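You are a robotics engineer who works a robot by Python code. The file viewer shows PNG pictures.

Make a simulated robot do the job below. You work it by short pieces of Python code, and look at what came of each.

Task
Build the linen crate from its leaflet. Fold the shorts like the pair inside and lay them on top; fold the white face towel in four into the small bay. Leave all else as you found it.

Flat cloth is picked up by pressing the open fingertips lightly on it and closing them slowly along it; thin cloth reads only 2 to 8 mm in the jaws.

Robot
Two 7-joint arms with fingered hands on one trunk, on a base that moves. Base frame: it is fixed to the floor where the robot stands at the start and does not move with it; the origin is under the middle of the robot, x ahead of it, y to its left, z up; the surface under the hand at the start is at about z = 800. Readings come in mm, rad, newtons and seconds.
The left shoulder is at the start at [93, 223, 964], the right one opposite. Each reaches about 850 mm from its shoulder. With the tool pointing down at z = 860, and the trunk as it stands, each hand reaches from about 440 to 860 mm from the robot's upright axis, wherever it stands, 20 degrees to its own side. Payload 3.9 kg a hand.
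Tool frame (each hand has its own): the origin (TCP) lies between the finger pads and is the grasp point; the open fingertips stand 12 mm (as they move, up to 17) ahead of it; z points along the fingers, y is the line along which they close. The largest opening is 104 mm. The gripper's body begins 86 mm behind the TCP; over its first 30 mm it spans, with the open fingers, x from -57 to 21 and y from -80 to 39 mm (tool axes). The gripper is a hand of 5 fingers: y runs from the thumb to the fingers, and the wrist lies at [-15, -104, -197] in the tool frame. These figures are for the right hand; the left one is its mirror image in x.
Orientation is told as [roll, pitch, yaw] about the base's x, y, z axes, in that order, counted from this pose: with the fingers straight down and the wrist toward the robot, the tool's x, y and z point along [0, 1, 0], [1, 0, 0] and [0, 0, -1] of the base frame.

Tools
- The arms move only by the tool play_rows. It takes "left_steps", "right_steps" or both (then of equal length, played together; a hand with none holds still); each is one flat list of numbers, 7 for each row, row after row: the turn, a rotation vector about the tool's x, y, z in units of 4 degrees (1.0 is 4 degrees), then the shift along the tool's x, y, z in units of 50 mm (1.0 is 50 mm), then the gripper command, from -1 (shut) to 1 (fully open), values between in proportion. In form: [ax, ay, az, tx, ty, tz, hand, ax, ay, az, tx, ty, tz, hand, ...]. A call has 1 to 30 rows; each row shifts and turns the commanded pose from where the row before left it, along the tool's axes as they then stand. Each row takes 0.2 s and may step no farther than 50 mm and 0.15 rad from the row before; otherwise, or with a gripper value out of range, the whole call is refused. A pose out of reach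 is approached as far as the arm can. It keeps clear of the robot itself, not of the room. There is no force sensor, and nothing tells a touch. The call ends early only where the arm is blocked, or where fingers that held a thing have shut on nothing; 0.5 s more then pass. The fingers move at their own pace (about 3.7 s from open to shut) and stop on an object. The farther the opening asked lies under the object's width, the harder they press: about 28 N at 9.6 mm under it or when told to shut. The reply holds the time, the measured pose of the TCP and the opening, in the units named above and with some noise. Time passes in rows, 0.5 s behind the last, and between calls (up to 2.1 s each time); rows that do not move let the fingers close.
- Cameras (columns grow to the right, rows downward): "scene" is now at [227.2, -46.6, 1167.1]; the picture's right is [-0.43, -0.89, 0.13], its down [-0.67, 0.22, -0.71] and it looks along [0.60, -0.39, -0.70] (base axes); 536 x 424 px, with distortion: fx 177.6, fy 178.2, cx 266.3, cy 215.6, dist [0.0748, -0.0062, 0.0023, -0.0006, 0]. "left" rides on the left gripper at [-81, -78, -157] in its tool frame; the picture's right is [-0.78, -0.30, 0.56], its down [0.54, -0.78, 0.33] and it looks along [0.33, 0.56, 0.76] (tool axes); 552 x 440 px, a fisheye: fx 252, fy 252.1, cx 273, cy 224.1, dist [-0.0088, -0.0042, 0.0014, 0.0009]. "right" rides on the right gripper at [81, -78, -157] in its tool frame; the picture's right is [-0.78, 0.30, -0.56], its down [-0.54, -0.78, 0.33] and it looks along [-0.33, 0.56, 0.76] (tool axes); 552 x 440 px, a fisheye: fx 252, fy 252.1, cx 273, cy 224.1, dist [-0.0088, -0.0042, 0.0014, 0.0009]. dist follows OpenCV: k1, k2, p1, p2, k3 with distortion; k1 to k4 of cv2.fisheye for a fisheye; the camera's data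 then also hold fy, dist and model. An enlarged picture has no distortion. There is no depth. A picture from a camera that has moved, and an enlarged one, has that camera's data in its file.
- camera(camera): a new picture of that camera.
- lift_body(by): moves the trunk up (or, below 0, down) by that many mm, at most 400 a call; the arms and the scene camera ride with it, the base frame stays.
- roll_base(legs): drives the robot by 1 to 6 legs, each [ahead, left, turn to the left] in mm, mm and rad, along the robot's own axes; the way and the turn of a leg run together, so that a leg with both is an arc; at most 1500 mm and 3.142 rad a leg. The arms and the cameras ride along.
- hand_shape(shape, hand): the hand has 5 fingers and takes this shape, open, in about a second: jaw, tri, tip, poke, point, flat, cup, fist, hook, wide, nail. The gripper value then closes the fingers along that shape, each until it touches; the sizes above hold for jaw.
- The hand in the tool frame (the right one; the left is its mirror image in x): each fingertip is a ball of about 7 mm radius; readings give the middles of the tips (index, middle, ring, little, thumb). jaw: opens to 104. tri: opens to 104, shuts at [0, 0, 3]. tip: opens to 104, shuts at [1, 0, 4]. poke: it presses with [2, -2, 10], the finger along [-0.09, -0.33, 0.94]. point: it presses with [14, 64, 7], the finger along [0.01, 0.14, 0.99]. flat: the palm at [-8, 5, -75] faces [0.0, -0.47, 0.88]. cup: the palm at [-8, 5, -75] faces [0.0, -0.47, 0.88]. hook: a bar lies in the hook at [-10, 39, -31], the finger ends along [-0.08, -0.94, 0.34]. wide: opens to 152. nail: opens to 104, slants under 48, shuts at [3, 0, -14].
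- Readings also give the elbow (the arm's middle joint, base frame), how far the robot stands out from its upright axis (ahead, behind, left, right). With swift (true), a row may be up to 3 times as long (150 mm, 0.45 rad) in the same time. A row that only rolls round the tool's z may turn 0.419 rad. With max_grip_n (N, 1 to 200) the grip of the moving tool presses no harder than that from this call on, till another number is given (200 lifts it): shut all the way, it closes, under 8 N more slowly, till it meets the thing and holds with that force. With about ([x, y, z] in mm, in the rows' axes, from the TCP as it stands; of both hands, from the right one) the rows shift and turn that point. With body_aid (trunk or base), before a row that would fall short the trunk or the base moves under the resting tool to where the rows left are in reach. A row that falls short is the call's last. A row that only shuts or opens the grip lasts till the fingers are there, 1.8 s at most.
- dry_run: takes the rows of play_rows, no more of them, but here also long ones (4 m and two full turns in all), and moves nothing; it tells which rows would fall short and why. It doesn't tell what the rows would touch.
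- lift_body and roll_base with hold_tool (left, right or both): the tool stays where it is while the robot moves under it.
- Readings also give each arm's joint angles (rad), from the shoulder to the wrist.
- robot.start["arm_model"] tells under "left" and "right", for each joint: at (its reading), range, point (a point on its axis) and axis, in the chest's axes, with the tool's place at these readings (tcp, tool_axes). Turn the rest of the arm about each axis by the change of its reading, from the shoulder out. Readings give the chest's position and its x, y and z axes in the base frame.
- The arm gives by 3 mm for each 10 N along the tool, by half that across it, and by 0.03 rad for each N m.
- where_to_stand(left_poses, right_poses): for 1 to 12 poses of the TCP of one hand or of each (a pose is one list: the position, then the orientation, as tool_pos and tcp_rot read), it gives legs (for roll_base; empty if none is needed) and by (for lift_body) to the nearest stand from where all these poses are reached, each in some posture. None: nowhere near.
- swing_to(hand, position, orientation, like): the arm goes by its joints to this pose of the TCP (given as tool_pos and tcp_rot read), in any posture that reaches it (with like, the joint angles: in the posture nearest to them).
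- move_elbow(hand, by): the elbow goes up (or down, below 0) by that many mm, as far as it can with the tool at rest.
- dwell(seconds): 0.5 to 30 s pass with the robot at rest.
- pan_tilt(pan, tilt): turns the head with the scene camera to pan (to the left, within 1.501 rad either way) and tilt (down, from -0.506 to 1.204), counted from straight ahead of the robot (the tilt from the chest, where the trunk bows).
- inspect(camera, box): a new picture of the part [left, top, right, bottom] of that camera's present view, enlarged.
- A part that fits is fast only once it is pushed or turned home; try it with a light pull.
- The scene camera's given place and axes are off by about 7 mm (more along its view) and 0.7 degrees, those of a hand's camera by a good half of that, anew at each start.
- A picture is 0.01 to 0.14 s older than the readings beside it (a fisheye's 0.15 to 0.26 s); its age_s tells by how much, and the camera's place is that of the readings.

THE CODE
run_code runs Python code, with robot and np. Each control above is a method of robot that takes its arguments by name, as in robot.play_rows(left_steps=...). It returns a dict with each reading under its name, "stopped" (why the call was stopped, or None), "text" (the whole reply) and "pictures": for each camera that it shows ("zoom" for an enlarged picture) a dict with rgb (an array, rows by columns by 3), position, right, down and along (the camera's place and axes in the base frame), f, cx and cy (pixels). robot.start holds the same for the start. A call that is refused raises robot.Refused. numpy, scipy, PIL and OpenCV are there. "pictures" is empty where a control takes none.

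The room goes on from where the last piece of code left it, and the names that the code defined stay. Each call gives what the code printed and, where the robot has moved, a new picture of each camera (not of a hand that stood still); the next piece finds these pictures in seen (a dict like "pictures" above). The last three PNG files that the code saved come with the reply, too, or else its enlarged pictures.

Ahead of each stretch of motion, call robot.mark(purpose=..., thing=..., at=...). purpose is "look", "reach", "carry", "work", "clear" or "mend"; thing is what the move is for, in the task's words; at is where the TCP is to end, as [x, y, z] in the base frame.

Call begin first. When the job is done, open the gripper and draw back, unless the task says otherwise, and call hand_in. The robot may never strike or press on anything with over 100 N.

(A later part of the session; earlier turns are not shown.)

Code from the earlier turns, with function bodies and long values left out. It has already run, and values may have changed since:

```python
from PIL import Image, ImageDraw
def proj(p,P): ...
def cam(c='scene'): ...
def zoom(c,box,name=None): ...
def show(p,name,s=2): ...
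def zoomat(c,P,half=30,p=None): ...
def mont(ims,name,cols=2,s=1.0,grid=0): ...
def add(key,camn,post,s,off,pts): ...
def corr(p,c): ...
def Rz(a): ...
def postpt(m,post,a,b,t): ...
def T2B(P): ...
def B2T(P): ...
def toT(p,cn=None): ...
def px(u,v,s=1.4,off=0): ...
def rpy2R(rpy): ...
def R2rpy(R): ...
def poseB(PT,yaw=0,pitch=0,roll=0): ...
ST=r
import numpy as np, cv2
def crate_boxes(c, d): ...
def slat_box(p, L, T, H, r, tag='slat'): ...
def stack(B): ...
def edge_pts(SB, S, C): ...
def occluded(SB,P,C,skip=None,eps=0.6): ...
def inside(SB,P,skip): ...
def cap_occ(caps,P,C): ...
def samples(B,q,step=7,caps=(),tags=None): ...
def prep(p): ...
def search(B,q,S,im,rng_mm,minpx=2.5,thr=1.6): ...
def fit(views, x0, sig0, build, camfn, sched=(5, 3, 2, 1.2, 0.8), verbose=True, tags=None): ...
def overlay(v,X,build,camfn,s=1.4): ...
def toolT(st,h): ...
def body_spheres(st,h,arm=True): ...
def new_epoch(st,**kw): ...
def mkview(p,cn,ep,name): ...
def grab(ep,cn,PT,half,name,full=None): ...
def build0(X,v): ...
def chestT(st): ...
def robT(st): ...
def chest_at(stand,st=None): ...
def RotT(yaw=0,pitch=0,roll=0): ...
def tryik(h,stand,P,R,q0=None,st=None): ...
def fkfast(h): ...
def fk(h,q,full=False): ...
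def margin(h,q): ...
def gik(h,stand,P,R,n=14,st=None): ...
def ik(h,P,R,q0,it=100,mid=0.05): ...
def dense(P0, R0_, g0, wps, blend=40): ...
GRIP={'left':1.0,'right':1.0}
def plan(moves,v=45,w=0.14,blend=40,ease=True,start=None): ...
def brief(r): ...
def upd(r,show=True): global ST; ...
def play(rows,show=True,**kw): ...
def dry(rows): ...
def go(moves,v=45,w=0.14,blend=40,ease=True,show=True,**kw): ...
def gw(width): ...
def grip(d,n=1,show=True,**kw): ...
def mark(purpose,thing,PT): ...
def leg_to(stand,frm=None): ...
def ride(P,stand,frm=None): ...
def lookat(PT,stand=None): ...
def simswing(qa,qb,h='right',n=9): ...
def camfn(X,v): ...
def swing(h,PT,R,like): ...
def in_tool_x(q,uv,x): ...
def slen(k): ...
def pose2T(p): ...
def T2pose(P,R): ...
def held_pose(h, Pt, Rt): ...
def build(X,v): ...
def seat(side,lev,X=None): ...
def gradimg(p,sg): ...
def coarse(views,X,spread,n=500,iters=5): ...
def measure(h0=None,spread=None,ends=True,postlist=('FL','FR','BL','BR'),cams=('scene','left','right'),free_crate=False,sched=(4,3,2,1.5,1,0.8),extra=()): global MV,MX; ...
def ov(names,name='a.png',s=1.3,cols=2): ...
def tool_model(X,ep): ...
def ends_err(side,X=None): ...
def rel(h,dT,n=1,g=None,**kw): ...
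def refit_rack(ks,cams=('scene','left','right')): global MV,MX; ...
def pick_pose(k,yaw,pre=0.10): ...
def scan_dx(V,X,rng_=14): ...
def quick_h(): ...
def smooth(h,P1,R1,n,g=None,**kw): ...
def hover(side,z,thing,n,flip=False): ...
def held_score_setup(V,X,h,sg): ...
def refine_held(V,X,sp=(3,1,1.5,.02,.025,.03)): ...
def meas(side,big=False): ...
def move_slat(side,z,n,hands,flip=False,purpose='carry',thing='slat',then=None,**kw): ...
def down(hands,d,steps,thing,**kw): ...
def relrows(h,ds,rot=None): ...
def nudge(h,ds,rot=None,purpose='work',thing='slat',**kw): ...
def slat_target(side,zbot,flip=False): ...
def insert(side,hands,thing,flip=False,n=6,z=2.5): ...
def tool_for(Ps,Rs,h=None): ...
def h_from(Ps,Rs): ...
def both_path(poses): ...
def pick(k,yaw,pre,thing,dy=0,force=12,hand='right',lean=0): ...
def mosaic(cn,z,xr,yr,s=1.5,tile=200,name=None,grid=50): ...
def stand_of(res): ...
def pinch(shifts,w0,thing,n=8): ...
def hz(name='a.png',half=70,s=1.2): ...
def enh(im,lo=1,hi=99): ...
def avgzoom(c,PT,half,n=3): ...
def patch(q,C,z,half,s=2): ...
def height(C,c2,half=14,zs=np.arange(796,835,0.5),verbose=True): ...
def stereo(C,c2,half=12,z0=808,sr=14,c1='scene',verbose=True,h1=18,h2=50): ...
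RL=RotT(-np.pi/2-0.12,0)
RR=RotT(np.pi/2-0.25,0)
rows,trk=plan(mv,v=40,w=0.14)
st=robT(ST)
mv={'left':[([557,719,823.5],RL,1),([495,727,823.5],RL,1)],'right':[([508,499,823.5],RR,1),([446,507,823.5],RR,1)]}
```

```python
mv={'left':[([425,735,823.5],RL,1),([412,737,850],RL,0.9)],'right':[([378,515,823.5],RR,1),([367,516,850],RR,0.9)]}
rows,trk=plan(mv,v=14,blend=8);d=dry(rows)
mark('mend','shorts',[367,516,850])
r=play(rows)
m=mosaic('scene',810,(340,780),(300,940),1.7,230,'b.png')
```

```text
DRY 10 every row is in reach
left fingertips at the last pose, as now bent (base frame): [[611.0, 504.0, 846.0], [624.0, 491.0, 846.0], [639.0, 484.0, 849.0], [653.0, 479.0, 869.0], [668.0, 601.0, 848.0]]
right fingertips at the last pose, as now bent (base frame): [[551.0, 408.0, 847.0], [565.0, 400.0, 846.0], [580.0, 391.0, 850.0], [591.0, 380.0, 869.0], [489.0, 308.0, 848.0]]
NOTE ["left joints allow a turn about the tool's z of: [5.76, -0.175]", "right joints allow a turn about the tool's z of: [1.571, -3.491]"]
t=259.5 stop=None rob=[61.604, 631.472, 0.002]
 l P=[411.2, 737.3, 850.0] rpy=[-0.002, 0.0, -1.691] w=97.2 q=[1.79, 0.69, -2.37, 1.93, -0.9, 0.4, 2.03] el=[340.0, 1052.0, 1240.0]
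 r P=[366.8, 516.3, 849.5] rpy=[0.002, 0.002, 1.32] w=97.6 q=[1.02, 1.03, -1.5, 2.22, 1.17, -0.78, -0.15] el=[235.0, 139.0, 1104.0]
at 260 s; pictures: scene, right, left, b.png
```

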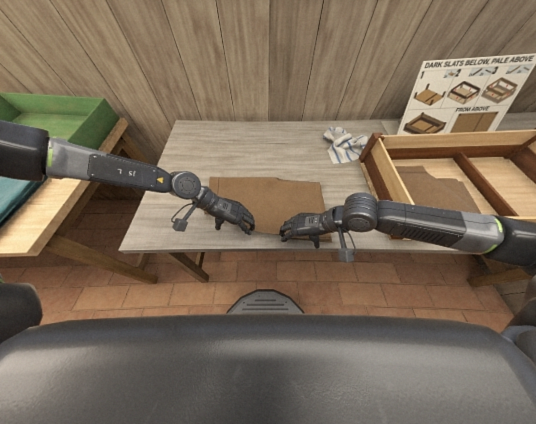

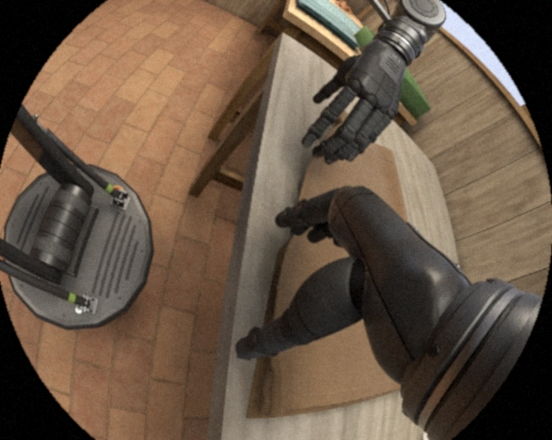

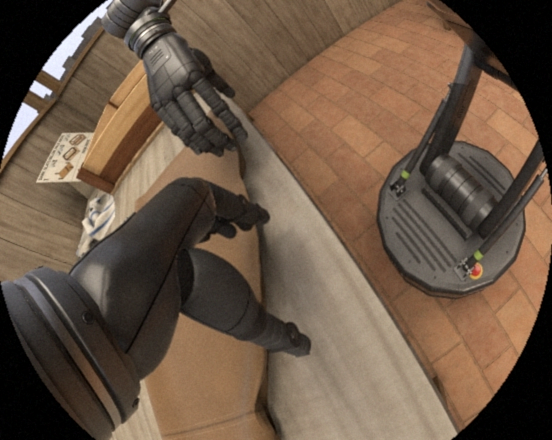

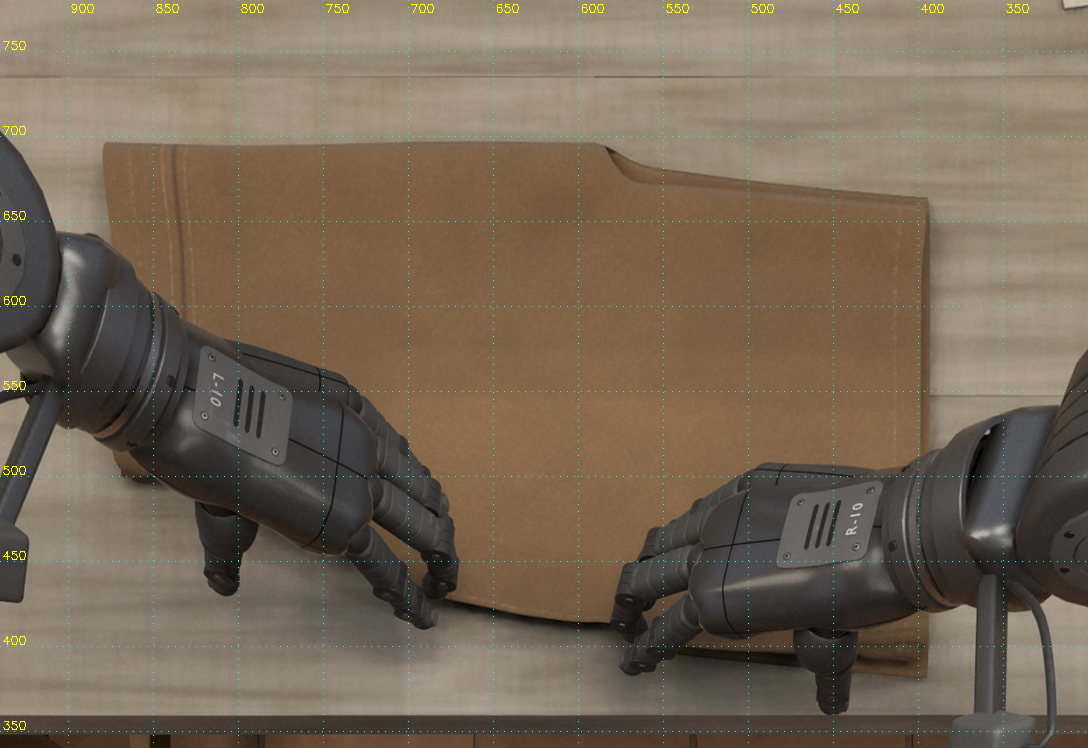

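```python
mont([zoomat('right',T2B([400,420,812]),45),zoomat('left',T2B([495,830,812]),50),zoomat('scene',T2B([400,440,812]),25),zoomat('left',T2B([430,640,812]),70)],'a.png',cols=2,s=1.3)
```

```text
at 260 s; pictures: a.png
```

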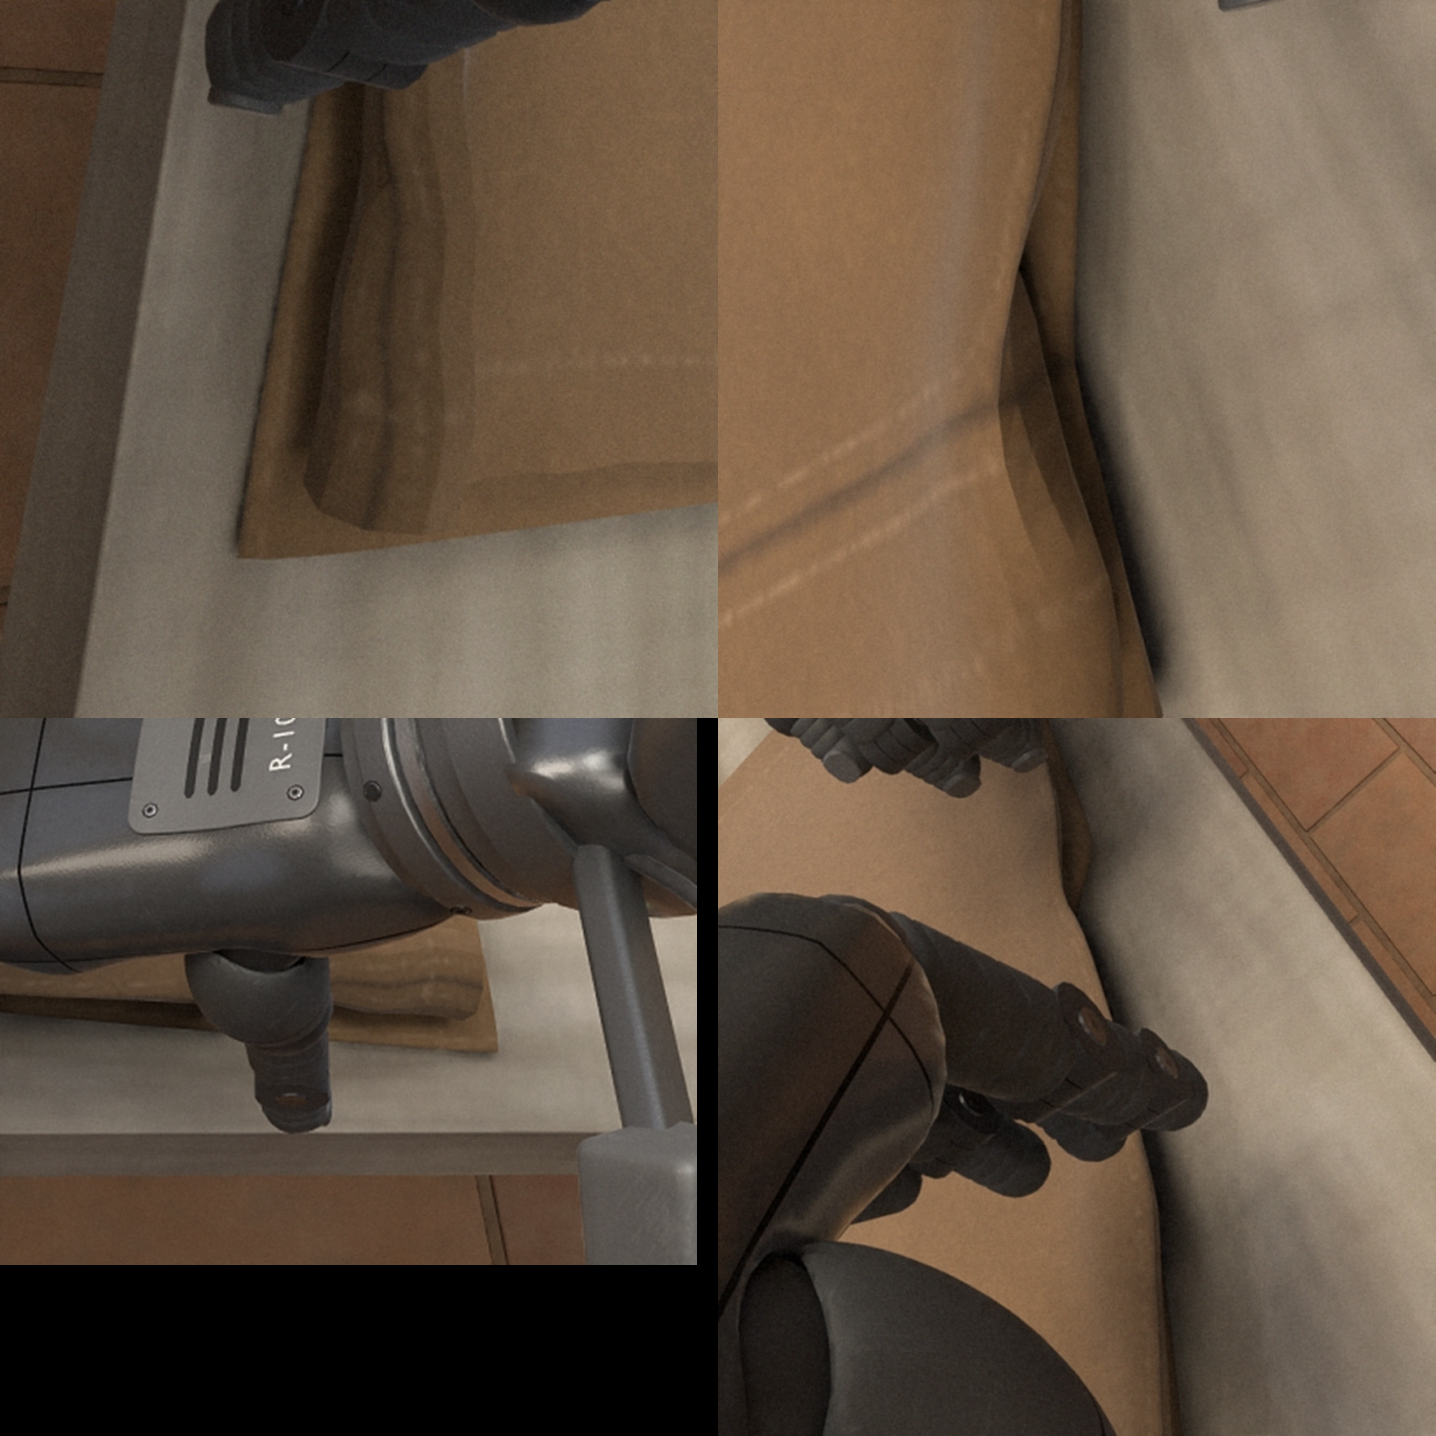

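```python
RNG=np.array(robot.start['arm_model']['left']['range']);RNGR=np.array(robot.start['arm_model']['right']['range']);print(RNGR.round(2).tolist())
def margin(h,q):
    R_=RNG if h=='left' else RNGR
    return float(np.min(np.minimum(q-R_[:,0],R_[:,1]-q)))
def chain(h,stand,poses,q0=None):
    q=q0;out=[]
    for P,R in poses:
        q,ep,er,el,w=tryik(h,stand,P,R,q);out.append((q,ep,er,el,margin(h,q)))
    return out
def score(stand,PL,PR,ql=None,qr=None):
    a=chain('left',stand,PL,ql);b=chain('right',stand,PR,qr)
    bad=sum(o[1]+o[2]*200 for o in a+b);m=min(o[4] for o in a+b);e=min(o[0][3] for o in a+b)
    return bad,m,e,a,b
d90=np.pi/2
PL=[([672,860,820],RotT(-d90,-0.18)),([672,620,1040],RotT(-d90,0.0)),([672,345,835],RotT(-d90,0.35))]
PR=[([528,860,820],RotT(d90,0.18)),([528,620,1040],RotT(d90,-0.1)),([528,345,835],RotT(d90,-0.35))]
for st in [(230,520,0),(200,520,0),(200,480,0),(230,480,0),(200,560,-0.1),(180,500,0),(260,520,0),(230,560,0),(200,460,0.15),(220,600,-0.2)]:
    bad,m,e,a,b=score(np.array(st,float),PL,PR);print(st,round(bad,1),round(m,2),round(e,2),[o[0][3].round(2) for o in a+b])
print('pickup')
for ry in (0,-0.4,-0.8):
  PL2=[([662,590,825],RotT(-d90,-0.2)),([662,590,825],RotT(-d90,-0.5))]
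  PR2=[([435,580,825],RotT(ry,-0.2)),([435,580,825],RotT(ry,-0.5))]
  for st in [(60,600,0),(60,650,-0.3),(60,720,-0.4),(80,780,-0.6),(30,750,-0.5),(100,850,-0.7),(40,680,-0.4)]:
    bad,m,e,a,b=score(np.array(st,float),PL2,PR2,None,[1.0,1.1,-2.0,2.3,-0.7,-1.4,1.9]);print(ry,st,round(bad,1),round(m,2),round(e,2),b[1][0].round(2))
```

```text
[[-1.15, 2.97], [-0.4, 2.57], [-2.57, 2.57], [0.03, 2.51], [-2.86, 2.86], [-2.01, 2.01], [-3.0, 3.0]]
(230, 520, 0) 160.6 0.02 0.83 [np.float64(1.17), np.float64(1.72), np.float64(0.83), np.float64(0.86), np.float64(2.07), np.float64(1.94)]
(200, 520, 0) 182.5 0.02 0.57 [np.float64(1.0), np.float64(1.59), np.float64(0.57), np.float64(0.74), np.float64(1.97), np.float64(1.85)]
(200, 480, 0) 322.0 0.02 0.53 [np.float64(0.85), np.float64(1.59), np.float64(0.83), np.float64(0.53), np.float64(1.88), np.float64(1.89)]
(230, 480, 0) 241.3 0.02 0.78 [np.float64(1.04), np.float64(1.72), np.float64(1.02), np.float64(0.78), np.float64(1.98), np.float64(1.99)]
(200, 560, -0.1) 151.8 0.02 0.46 [np.float64(1.23), np.float64(1.67), np.float64(0.46), np.float64(0.87), np.float64(1.96), np.float64(1.72)]
(180, 500, 0) 185.4 0.02 0.51 [np.float64(0.79), np.float64(1.49), np.float64(0.51), np.float64(0.75), np.float64(1.86), np.float64(1.8)]
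(260, 520, 0) 146.5 0.02 0.96 [np.float64(1.31), np.float64(1.85), np.float64(1.01), np.float64(0.96), np.float64(2.16), np.float64(2.03)]
(230, 560, 0) 109.3 0.02 0.55 [np.float64(1.28), np.float64(1.71), np.float64(0.55), np.float64(1.04), np.float64(2.14), np.float64(1.89)]
(200, 460, 0.15) 291.2 0.02 0.35 [np.float64(0.35), np.float64(1.41), np.float64(0.66), np.float64(0.42), np.float64(1.94), np.float64(2.01)]
(220, 600, -0.2) 90.0 0.02 0.55 [np.float64(1.5), np.float64(1.83), np.float64(0.55), np.float64(1.06), np.float64(2.01), np.float64(1.63)]
pickup
0 (60, 600, 0) 48.6 0.32 0.35 [ 0.24  0.35 -1.18  2.06 -0.73 -1.39  1.23]
0 (60, 650, -0.3) 0.0 0.51 0.79 [ 0.44  0.37 -1.34  2.01 -0.55 -1.22  1.22]
0 (60, 720, -0.4) 0.0 0.49 0.85 [ 0.53  0.51 -1.35  2.02 -0.43 -1.06  1.24]
0 (80, 780, -0.6) 0.0 0.53 1.14 [ 0.6   0.54 -1.36  1.98 -0.3  -0.83  1.14]
0 (30, 750, -0.5) 0.0 0.63 0.71 [ 0.64  0.45 -1.35  1.89 -0.31 -0.91  1.19]
0 (100, 850, -0.7) 0.0 0.58 1.2 [ 0.67  0.64 -1.34  1.93 -0.16 -0.61  1.07]
0 (40, 680, -0.4) 0.0 0.58 0.76 [ 0.55  0.37 -1.37  1.94 -0.44 -1.11  1.22]
-0.4 (60, 600, 0) 48.6 0.08 0.35 [ 0.   -0.02 -0.94  1.87 -1.12 -1.49  1.19]
-0.4 (60, 650, -0.3) 0.0 0.24 0.79 [ 0.19  0.07 -1.15  1.86 -0.89 -1.44  1.19]
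-0.4 (60, 720, -0.4) 0.0 0.37 0.85 [ 0.34  0.25 -1.22  1.93 -0.69 -1.41  1.25]
-0.4 (80, 780, -0.6) 0.0 0.56 1.14 [ 0.47  0.33 -1.32  1.94 -0.55 -1.28  1.26]
-0.4 (30, 750, -0.5) 0.0 0.53 0.71 [ 0.52  0.24 -1.3   1.82 -0.54 -1.34  1.3 ]
-0.4 (100, 850, -0.7) 0.0 0.56 1.2 [ 0.57  0.47 -1.33  1.95 -0.42 -1.11  1.28]
-0.4 (40, 680, -0.4) 0.0 0.36 0.76 [ 0.36  0.11 -1.24  1.81 -0.72 -1.43  1.24]
-0.8 (60, 600, 0) 48.6 0.12 0.35 [ 0.03 -0.28 -0.84  1.61 -1.35 -1.71  1.36]
-0.8 (60, 650, -0.3) 0.0 0.11 0.79 [ 0.08 -0.23 -1.    1.6  -1.22 -1.6   1.3 ]
-0.8 (60, 720, -0.4) 0.0 0.09 0.85 [ 0.14 -0.09 -1.    1.72 -1.07 -1.54  1.24]
-0.8 (80, 780, -0.6) 0.0 0.22 1.14 [ 0.25  0.03 -1.12  1.77 -0.88 -1.5   1.24]
-0.8 (30, 750, -0.5) 0.0 0.21 0.71 [ 0.36 -0.05 -1.12  1.61 -0.84 -1.57  1.32]
-0.8 (100, 850, -0.7) 0.0 0.36 1.2 [ 0.4   0.2  -1.2   1.84 -0.67 -1.46  1.3 ]
-0.8 (40, 680, -0.4) 0.0 0.1 0.76 [ 0.2  -0.19 -1.06  1.57 -1.07 -1.59  1.3 ]
at 260 s; pictures: none, as the robot has not moved
```

```python
for st in [(230,520,0),(220,600,-0.2)]:
    bad,m,e,a,b=score(np.array(st,float),PL,PR)
    for o in a+b: print(st,o[0].round(2),round(o[1],1),round(o[2],2),o[3].round(0))
rng=np.random.default_rng(0)
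def sols(h,stand,P,R,n=25):
    out=[]
    for k in range(n):
        q0=np.array([rng.uniform(0.3,2.2),rng.uniform(0.1,1.3),rng.uniform(-2.4,-1),rng.uniform(0.8,2),rng.uniform(-2.5,2.5),rng.uniform(-1.5,1.5),rng.uniform(-2.5,2.5)])
        q,ep,er,el,w=tryik(h,np.array(stand,float),P,R,q0)
        if ep<1 and er<0.01: out.append((margin(h,q),q))
    out.sort(key=lambda x:-x[0]);return out
for h,PP in(('left',PL),('right',PR)):
    for P,R in PP:
        s=sols(h,(230,520,0),P,R);print(h,P,len(s),[(round(m,2),q.round(2).tolist()) for m,q in s[:2]])
```

```text
(230, 520, 0) [ 1.14  1.04 -1.55  1.17 -0.74  1.18  1.33] 0.0 0.0 [ 413. 1018. 1123.]
(230, 520, 0) [ 1.73  0.77 -1.65  1.72 -1.06  1.06  2.41] 0.0 0.0 [ 495.  959. 1234.]
(230, 520, 0) [ 1.31 -0.27 -1.65  0.83 -1.64  1.13  2.66] 0.0 0.0 [ 544.  636. 1114.]
(230, 520, 0) [ 1.05 -0.38 -1.54  0.86  1.09 -1.05 -0.17] 125.0 0.18 [ 500.  439. 1050.]
(230, 520, 0) [ 1.35  0.34 -1.25  2.07  1.4  -1.14  0.11] 0.0 0.0 [ 553.  207. 1135.]
(230, 520, 0) [ 0.4   1.15 -0.89  1.94  2.05 -0.85 -1.41] 0.0 0.0 [ 310.    6. 1072.]
(220, 600, -0.2) [ 1.06  1.27 -1.55  1.5  -0.72  0.91  1.46] 0.0 0.0 [ 442. 1098. 1143.]
(220, 600, -0.2) [ 1.75  0.84 -1.67  1.83 -1.19  0.97  2.67] 0.0 0.0 [ 555.  997. 1237.]
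(220, 600, -0.2) [ 1.31 -0.34 -1.62  0.55 -1.61  1.11  2.64] 0.0 0.0 [ 540.  633. 1119.]
(220, 600, -0.2) [ 0.99 -0.38 -1.55  1.06  1.08 -1.12 -0.27] 69.3 0.1 [ 460.  468. 1036.]
(220, 600, -0.2) [ 1.31  0.37 -1.19  2.01  1.59 -1.19 -0.2 ] 0.0 0.0 [ 466.  222. 1123.]
(220, 600, -0.2) [ 0.54  0.93 -0.79  1.63  2.01 -1.26 -1.51] 0.0 0.0 [ 252.  109. 1030.]
left [672, 860, 820] 18 [(0.86, [1.23, 1.04, -1.71, 1.17, -0.65, 1.15, 1.29]), (0.86, [1.23, 1.04, -1.7, 1.17, -0.65, 1.15, 1.29])]
left [672, 620, 1040] 20 [(0.79, [1.52, 0.76, -1.36, 1.72, 1.92, -1.21, -0.65]), (0.79, [1.53, 0.77, -1.38, 1.72, 1.93, -1.2, -0.66])]
left [672, 345, 835] 19 [(0.13, [1.27, -0.27, -1.57, 0.83, 1.41, -1.17, -0.48]), (0.13, [1.25, -0.27, -1.52, 0.83, 1.37, -1.19, -0.49])]
right [528, 860, 820] 0 []
right [528, 620, 1040] 20 [(0.45, [2.15, 0.27, -2.06, 2.07, 1.97, -0.32, -0.03]), (0.45, [2.07, 0.31, -1.98, 2.07, 1.84, -0.41, 0.05])]
right [528, 345, 835] 14 [(0.57, [0.65, 1.21, -1.2, 1.94, 2.18, -0.75, -1.49]), (0.57, [0.62, 1.2, -1.17, 1.94, 2.17, -0.76, -1.48])]
at 260 s; pictures: none, as the robot has not moved
```

```python
def Rz_(a): return np.array([[np.cos(a),-np.sin(a),0],[np.sin(a),np.cos(a),0],[0,0,1]])
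def ridepose(P,R,to,frm=None):
    frm=np.array(robT(ST) if frm is None else frm,float);to=np.array(to,float);M=Rz_(to[2]-frm[2])
    return M@(np.array(P,float)-[frm[0],frm[1],0])+[to[0],to[1],0],M@R
def at_stand(moves,stand):
    # the same moves as seen from the present stand (for dry runs)
    out={}
    for h,L in moves.items():
        out[h]=[]
        for P,R,g in L:
            P2,R2=ridepose(P,R if R is not None else np.eye(3),robT(ST),stand);out[h].append((P2,R2 if R is not None else None,g))
    return out
def drylong(moves,stand=None):
    mv=at_stand(moves,stand) if stand is not None else moves
    rows={}
    n=max(len(v) for v in mv.values())
    for h,L in mv.items():
        P,R=toolT(ST,h);rr=[]
        for P2,R2,g in L:
            R2=R if R2 is None else R2
            rv=cv2.Rodrigues(R.T@R2)[0].ravel();rr.append(np.r_[rv/np.radians(4),R.T@(np.array(P2)-P)/50,GRIP[h] if g is None else g]);P,R=np.array(P2,float),R2
        while len(rr)<n: rr.append(np.r_[np.zeros(6),rr[-1][6]])
        rows[h]=np.array(rr)
    r=robot.dry_run(**{h+'_steps':[float(x) for x in rows[h].ravel()] for h in rows})
    print('DRY',[l for l in r['text'].split('\n') if 'fingertips' not in l]);
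for A in [(200,670,0),(190,700,0),(170,700,0.1)]:
    mv={'left':[([665,863,850],RotT(-d90,-0.125),gw(40)),([665,863,817],RotT(-d90,-0.125),None),([665,848,818],RotT(-d90,-0.45),-1),([665,770,930],RotT(-d90,-0.2),-1),([665,680,1020],RotT(-d90,0),-1)],
        'right':[([522,860,850],RotT(d90,0.125),gw(40)),([522,860,817],RotT(d90,0.125),None),([522,845,818],RotT(d90,0.25),-1),([522,770,930],RotT(d90,0.1),-1),([522,680,1020],RotT(d90,0),-1)]}
    print(A);drylong(mv,A)
```

```text
(200, 670, 0)
DRY ['every row is in reach']
(190, 700, 0)
DRY ['every row is in reach']
(170, 700, 0.1)
DRY ['every row is in reach']
at 260 s; pictures: scene
```

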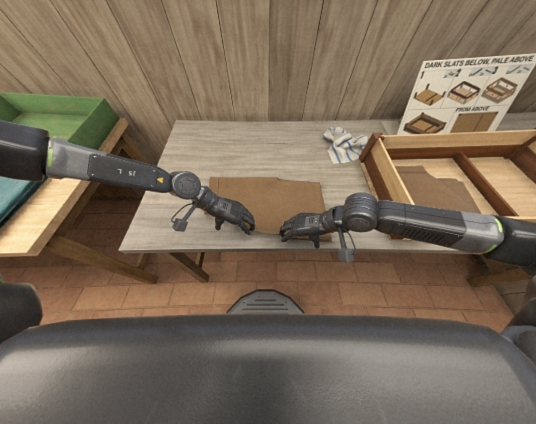

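```python
mark('reach','shorts',[522,860,850])
r=upd(robot.roll_base(legs=[leg_to((195,690,0))] if np.ndim(leg_to((195,690,0)))==1 else leg_to((195,690,0))),False)
mv={'left':[([665,863,848],RotT(-d90,-0.125),gw(40))],'right':[([524,858,848],RotT(d90,0.125),gw(40))]}
rows,trk=plan(mv,v=32,w=0.1);print({h:len(rows[h]) for h in rows})
r=play(rows)
hz('a.png',70,1.2)
m=mosaic('scene',810,(340,780),(300,940),1.7,230,'b.png')
```

```text
{'left': 11, 'right': 11}
NOTE ["left joints allow a turn about the tool's z of: [3.491, -0.698]", "right joints allow a turn about the tool's z of: [1.745, -1.222]"]
t=264.7 stop=None rob=[199.515, 691.315, -0.005]
 l P=[664.3, 862.5, 848.6] rpy=[-0.003, -0.121, -1.571] w=40.1 q=[1.53, 0.8, -2.03, 1.44, -0.64, 0.77, 1.64] el=[456.0, 1133.0, 1179.0]
 r P=[523.2, 857.7, 848.4] rpy=[-0.002, 0.126, 1.574] w=39.1 q=[1.13, 0.03, -1.53, 1.58, 1.13, -1.08, -0.04] el=[507.0, 475.0, 1059.0]
at 265 s; pictures: scene, right, left, a.png, b.png
```

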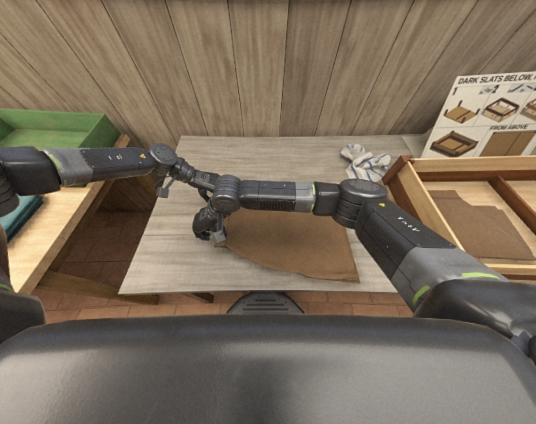

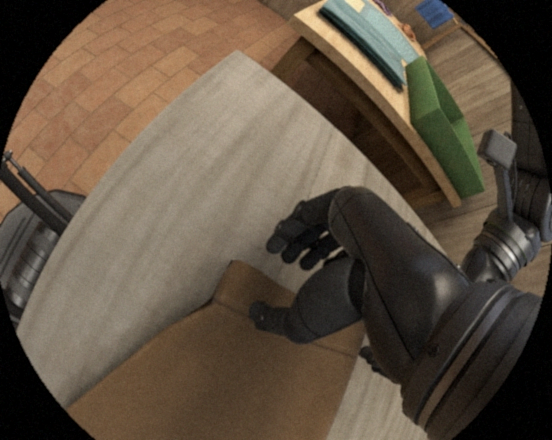

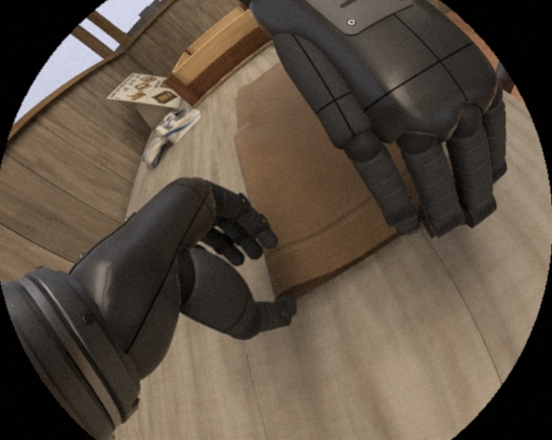

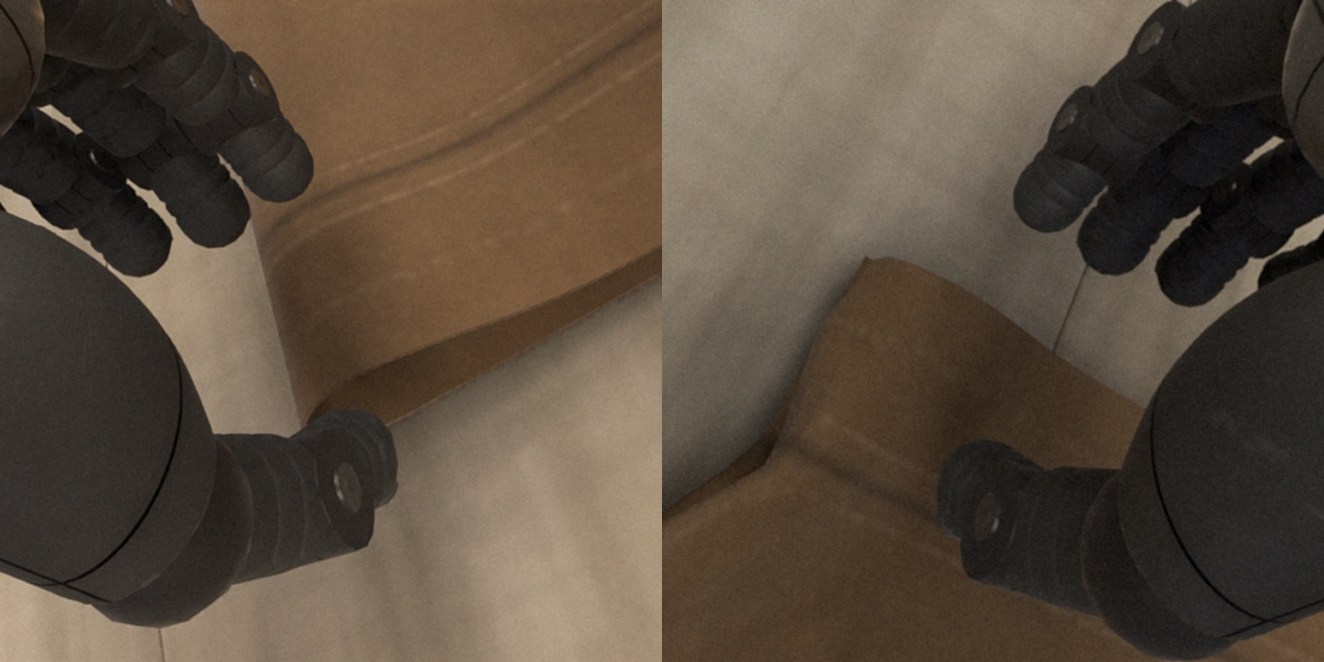

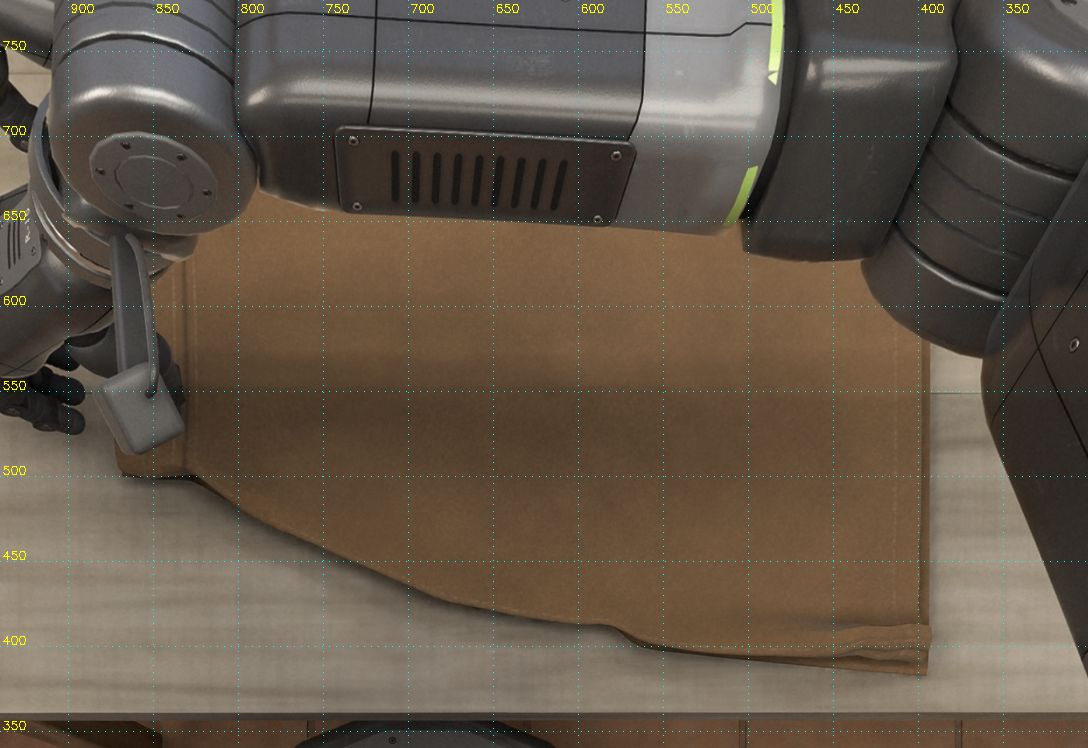

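```python
def handtop(c,z,xr,yr,s=4,name=None,half=75,grid=10,tips=True):
    C=[np.mean(xr),np.mean(yr),z];q=toT(zoomat(c,T2B(C),half),c)
    xs=np.arange(xr[1],xr[0],-1/s);ys=np.arange(yr[1],yr[0],-1/s);Xg,Yg=np.meshgrid(xs,ys,indexing='ij')
    uv=proj(q,np.stack([Xg,Yg,np.full_like(Xg,z)],-1)).astype(np.float32)
    im=cv2.remap(np.ascontiguousarray(q['rgb']),uv[...,0],uv[...,1],cv2.INTER_LINEAR);im=np.clip(im*1.3,0,255).astype(np.uint8)
    for x in range(int(np.ceil(xr[0]/grid))*grid,int(xr[1]),grid):
        r=int((xr[1]-x)*s);im[r:r+1,::8]=(0,255,255)
        if x%20==0: cv2.putText(im,str(x),(2,r-2),0,0.4,(255,255,0),1)
    for y in range(int(np.ceil(yr[0]/grid))*grid,int(yr[1]),grid):
        cc=int((yr[1]-y)*s);im[::8,cc:cc+1]=(0,255,255)
        if y%20==0: cv2.putText(im,str(y),(cc+2,12),0,0.4,(255,255,0),1)
    if tips and c!='scene':
        P,R=toolT(ST,c)
        for t in ST[c+'_fingertips']:
            W=P+R@np.array(t);cv2.circle(im,(int((yr[1]-W[1])*s),int((xr[1]-W[0])*s)),int(7*s),(255,0,0),1)
    if name: Image.fromarray(im).save(name)
    return im
a=handtop('left',806,(590,720),(790,920));b=handtop('right',810,(460,590),(790,920))
Image.fromarray(np.hstack([a,b])).save('a.png')
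```

```text
at 265 s; pictures: a.png
```

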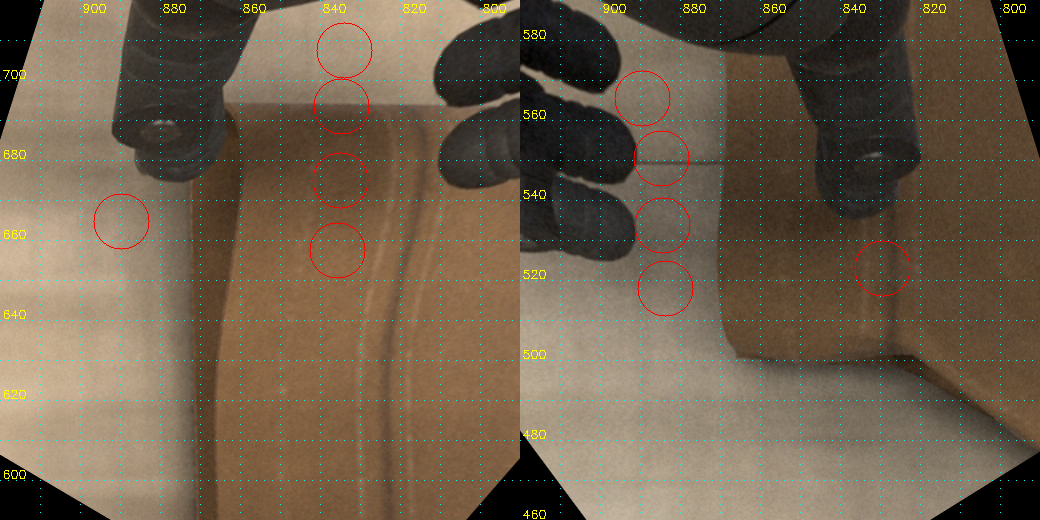

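```python
def poses2rows(h,poses,start=None):
    P,R=start if start is not None else toolT(ST,h);rr=[]
    for P2,R2,g in poses:
        rv=cv2.Rodrigues(R.T@R2)[0].ravel();rr.append(np.r_[rv/np.radians(4),R.T@(np.array(P2,float)-P)/50,g]);P,R=np.array(P2,float),R2
    return np.array(rr)
def scoop(inside_xy,yaw,out_is_thumb,w0,dz0,dz1,wend,thmax,n=8,zt=808.3):
    # poses of a pinch whose inner tip stays put and whose outer tip slides along the table
    out=[];u=np.array([np.cos(yaw),np.sin(yaw),0]);sg=1 if out_is_thumb else -1
    for i in range(n+1):
        w=w0*(1-i/n);we=max(w,wend);D=we+15;f=(w0-we)/(w0-wend)
        th=min(np.arcsin(min((dz0+(dz1-dz0)*f)/D,0.9)),thmax);R=RotT(yaw,-sg*th)
        tin=R@np.array([0,sg*D/2,3.8]);tout=R@np.array([0,-sg*D/2,3.8])
        P=np.r_[np.array(inside_xy,float)-tin[:2],zt-tout[2]]
        out.append((P,R,gw(w) if i<n else -1))
    return out
sl=scoop((664,833),-d90,True,40,7,9,8,0.42);sr=scoop((523,830),d90,False,40,7,9,8,0.3)
for a,b in zip(sl,sr): print(a[0].round(1),R2rpy(a[1]).round(2),b[0].round(1),R2rpy(b[1]).round(2))
def descend(h,pose,steps=(0.4,0.7,0.9,1.0)):
    P,R=toolT(ST,h);return [(P+(pose[0]-P)*s,pose[1],pose[2]) for s in steps]
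rows={'left':poses2rows('left',descend('left',sl[0])+[sl[0]]+sl[1:]+[sl[-1]]),'right':poses2rows('right',descend('right',sr[0])+[sr[0]]+sr[1:]+[sr[-1]])}
d=dry(rows)
mark('work','shorts',sr[-1][0])
r=play(rows,max_grip_n=25)
print(r['left_fingertips'],r['right_fingertips'])
hz('a.png',70,1.2)
```

```text
[664.  860.8 815.6] [ 0.   -0.13 -1.57] [523.  857.8 815.6] [0.   0.13 1.57]
[664.  858.3 815.7] [ 0.   -0.15 -1.57] [523.  855.3 815.7] [0.   0.15 1.57]
[664.  855.8 815.9] [ 0.   -0.17 -1.57] [523.  852.8 815.9] [0.   0.17 1.57]
[664.  853.4 816. ] [ 0.   -0.2  -1.57] [523.  850.4 816. ] [0.   0.2  1.57]
[664.  850.9 816.1] [-0.   -0.24 -1.57] [523.  847.9 816.1] [-0.    0.24  1.57]
[664.  848.5 816.2] [-0.   -0.29 -1.57] [523.  845.5 816.2] [-0.    0.29  1.57]
[664.  846.  816.3] [-0.   -0.36 -1.57] [523.  843.1 815.6] [0.   0.3  1.57]
[664.  845.1 816.3] [-0.   -0.4  -1.57] [523.  842.1 815.3] [0.   0.3  1.57]
[664.  845.1 816.3] [-0.   -0.4  -1.57] [523.  842.1 815.3] [0.   0.3  1.57]
DRY 14 every row is in reach
left fingertips at the last pose, as now bent (base frame): [[901.0, 540.0, 823.0], [917.0, 534.0, 823.0], [933.0, 528.0, 826.0], [948.0, 526.0, 839.0], [924.0, 585.0, 802.0]]
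right fingertips at the last pose, as now bent (base frame): [[785.0, 634.0, 803.0], [801.0, 628.0, 803.0], [816.0, 624.0, 807.0], [833.0, 625.0, 818.0], [772.0, 583.0, 820.0]]
NOTE ["left joints allow a turn about the tool's z of: [3.491, -2.094]", "right joints allow a turn about the tool's z of: [1.571, -1.047]"]
t=268.3 stop=None rob=[199.515, 691.315, -0.005]
 l P=[664.3, 844.7, 816.4] rpy=[0.007, -0.405, -1.576] w=4.6 q=[1.23, 0.79, -1.78, 1.25, -0.4, 0.89, 1.28] el=[442.0, 1131.0, 1111.0]
 r P=[523.6, 842.7, 816.1] rpy=[0.003, 0.3, 1.566] w=5.7 q=[1.15, -0.04, -1.6, 1.48, 1.14, -1.17, -0.04] el=[508.0, 499.0, 1062.0]
[[-9.4, 14.2, 4.5], [10.8, 4.4, 2.5], [27.9, 4.8, 1.1], [42.7, 6.7, -11.0], [-5.5, 0.3, -1.4]] [[7.4, 12.3, 3.2], [-10.8, 6.8, 2.7], [-28.2, 7.1, 1.3], [-41.8, 6.8, -12.4], [3.4, 0.8, -1.9]]
at 268 s; pictures: scene, right, left, a.png
```

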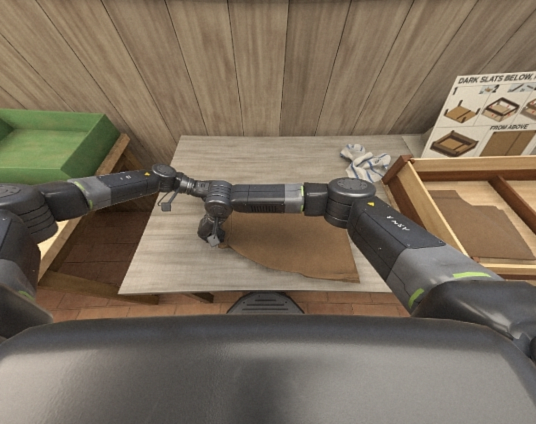

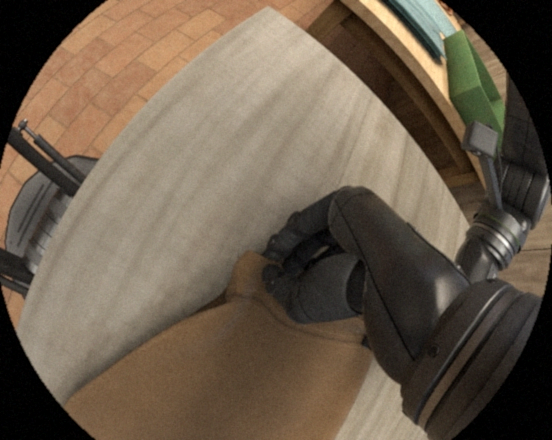

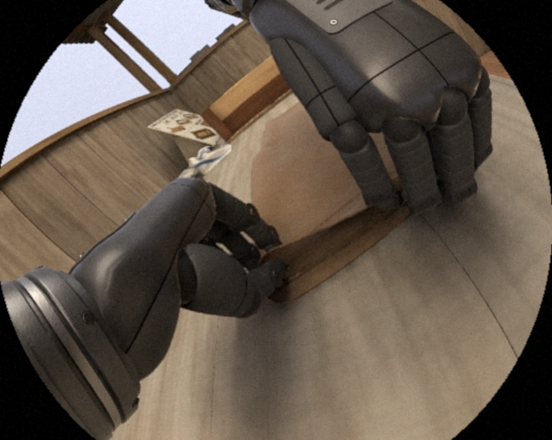

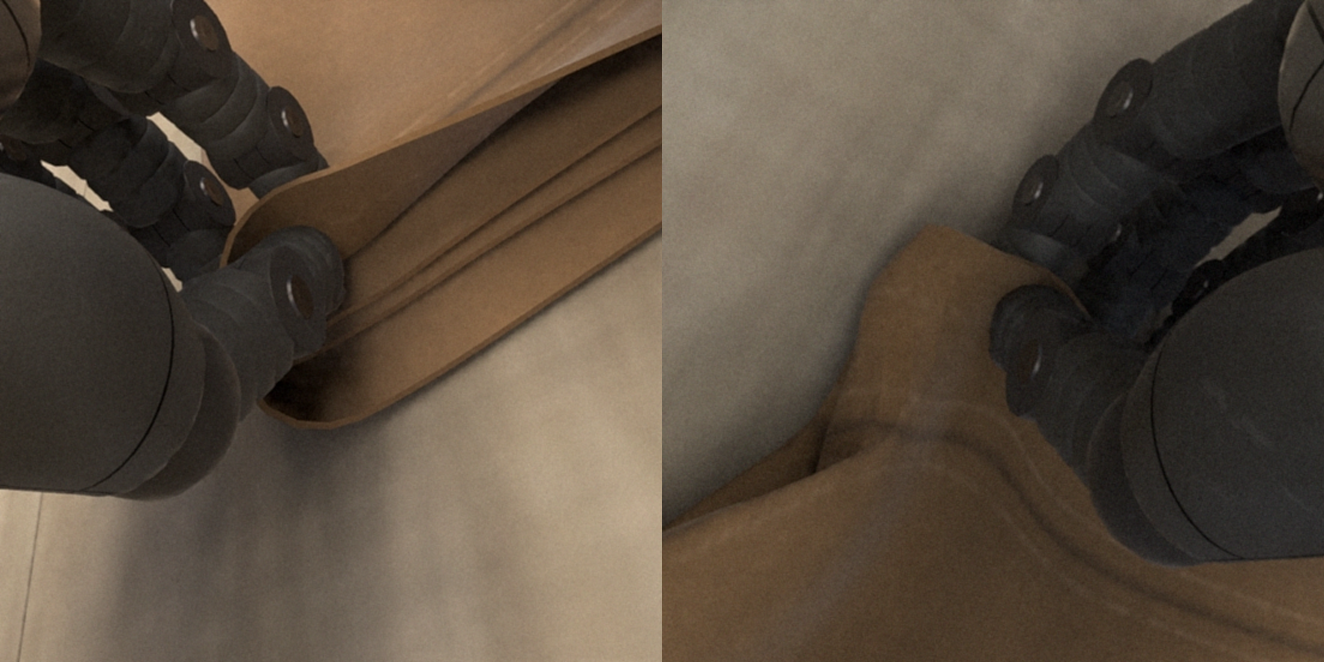

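```python
mont([zoomat('left',T2B([530,850,812]),35),zoomat('scene',T2B([510,840,812]),16),zoomat('right',T2B([510,845,812]),35),zoomat('left',T2B([665,855,812]),40)],'a.png',cols=2,s=1.3)
```

```text
at 268 s; pictures: a.png
```

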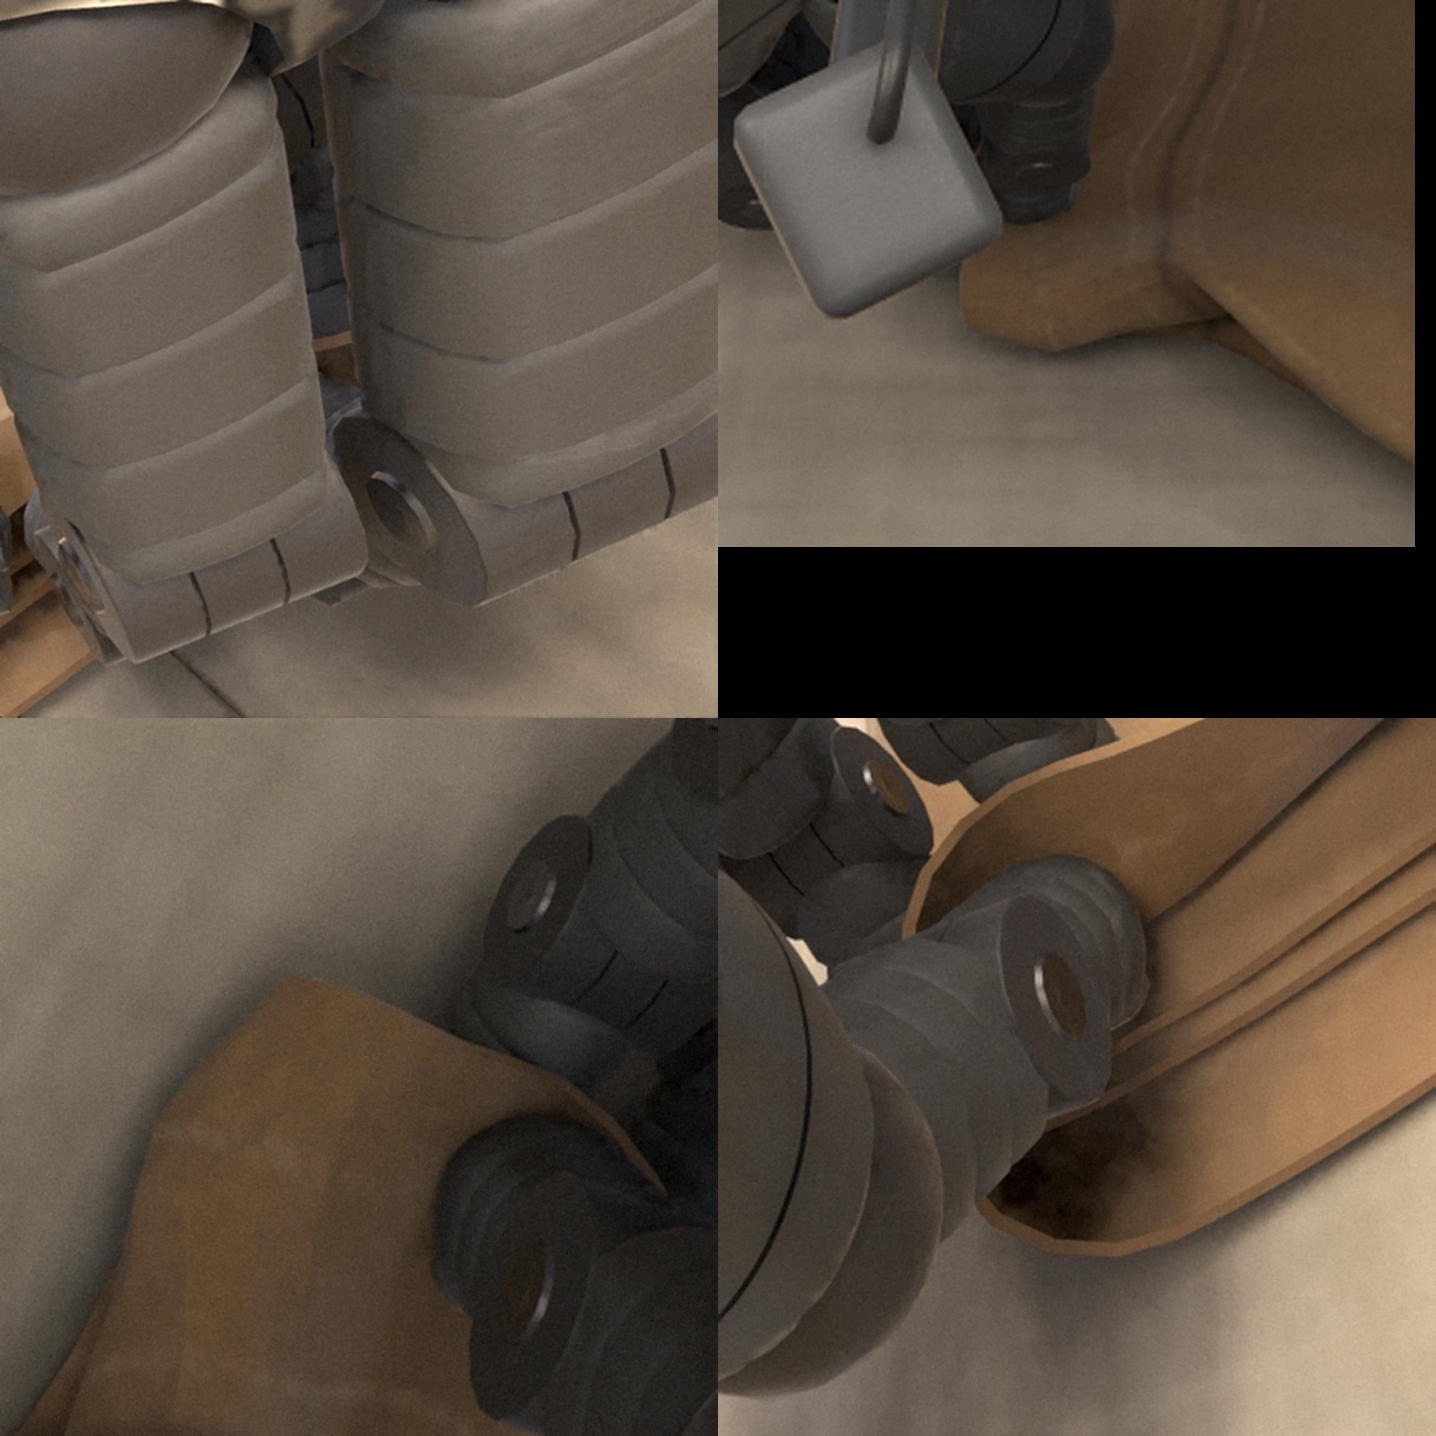

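```python
mv={'left':[([664,832,856],RotT(-d90,-0.35),-1)],'right':[([523,829,856],RotT(d90,0.25),-1)]}
mark('work','shorts',[523,829,856])
r=go(mv,v=12)
mont([zoomat('left',T2B([580,850,825]),110),zoomat('scene',T2B([510,840,825]),26),zoomat('right',T2B([510,835,830]),70),zoomat('left',T2B([665,850,830]),70)],'a.png',cols=2,s=1.3)
```

```text
NOTE ["left joints allow a turn about the tool's z of: [3.491, -2.094]", "right joints allow a turn about the tool's z of: [1.92, -1.396]"]
t=270.1 stop=None rob=[199.515, 691.315, -0.005]
 l P=[664.4, 831.7, 855.8] rpy=[-0.004, -0.353, -1.568] w=2.7 q=[1.36, 0.82, -1.84, 1.39, -0.47, 0.83, 1.45] el=[446.0, 1137.0, 1142.0]
 r P=[522.3, 828.0, 854.8] rpy=[0.0, 0.255, 1.576] w=4.2 q=[1.19, 0.04, -1.55, 1.61, 1.17, -1.2, -0.02] el=[515.0, 473.0, 1074.0]
at 270 s; pictures: scene, right, left, a.png
```

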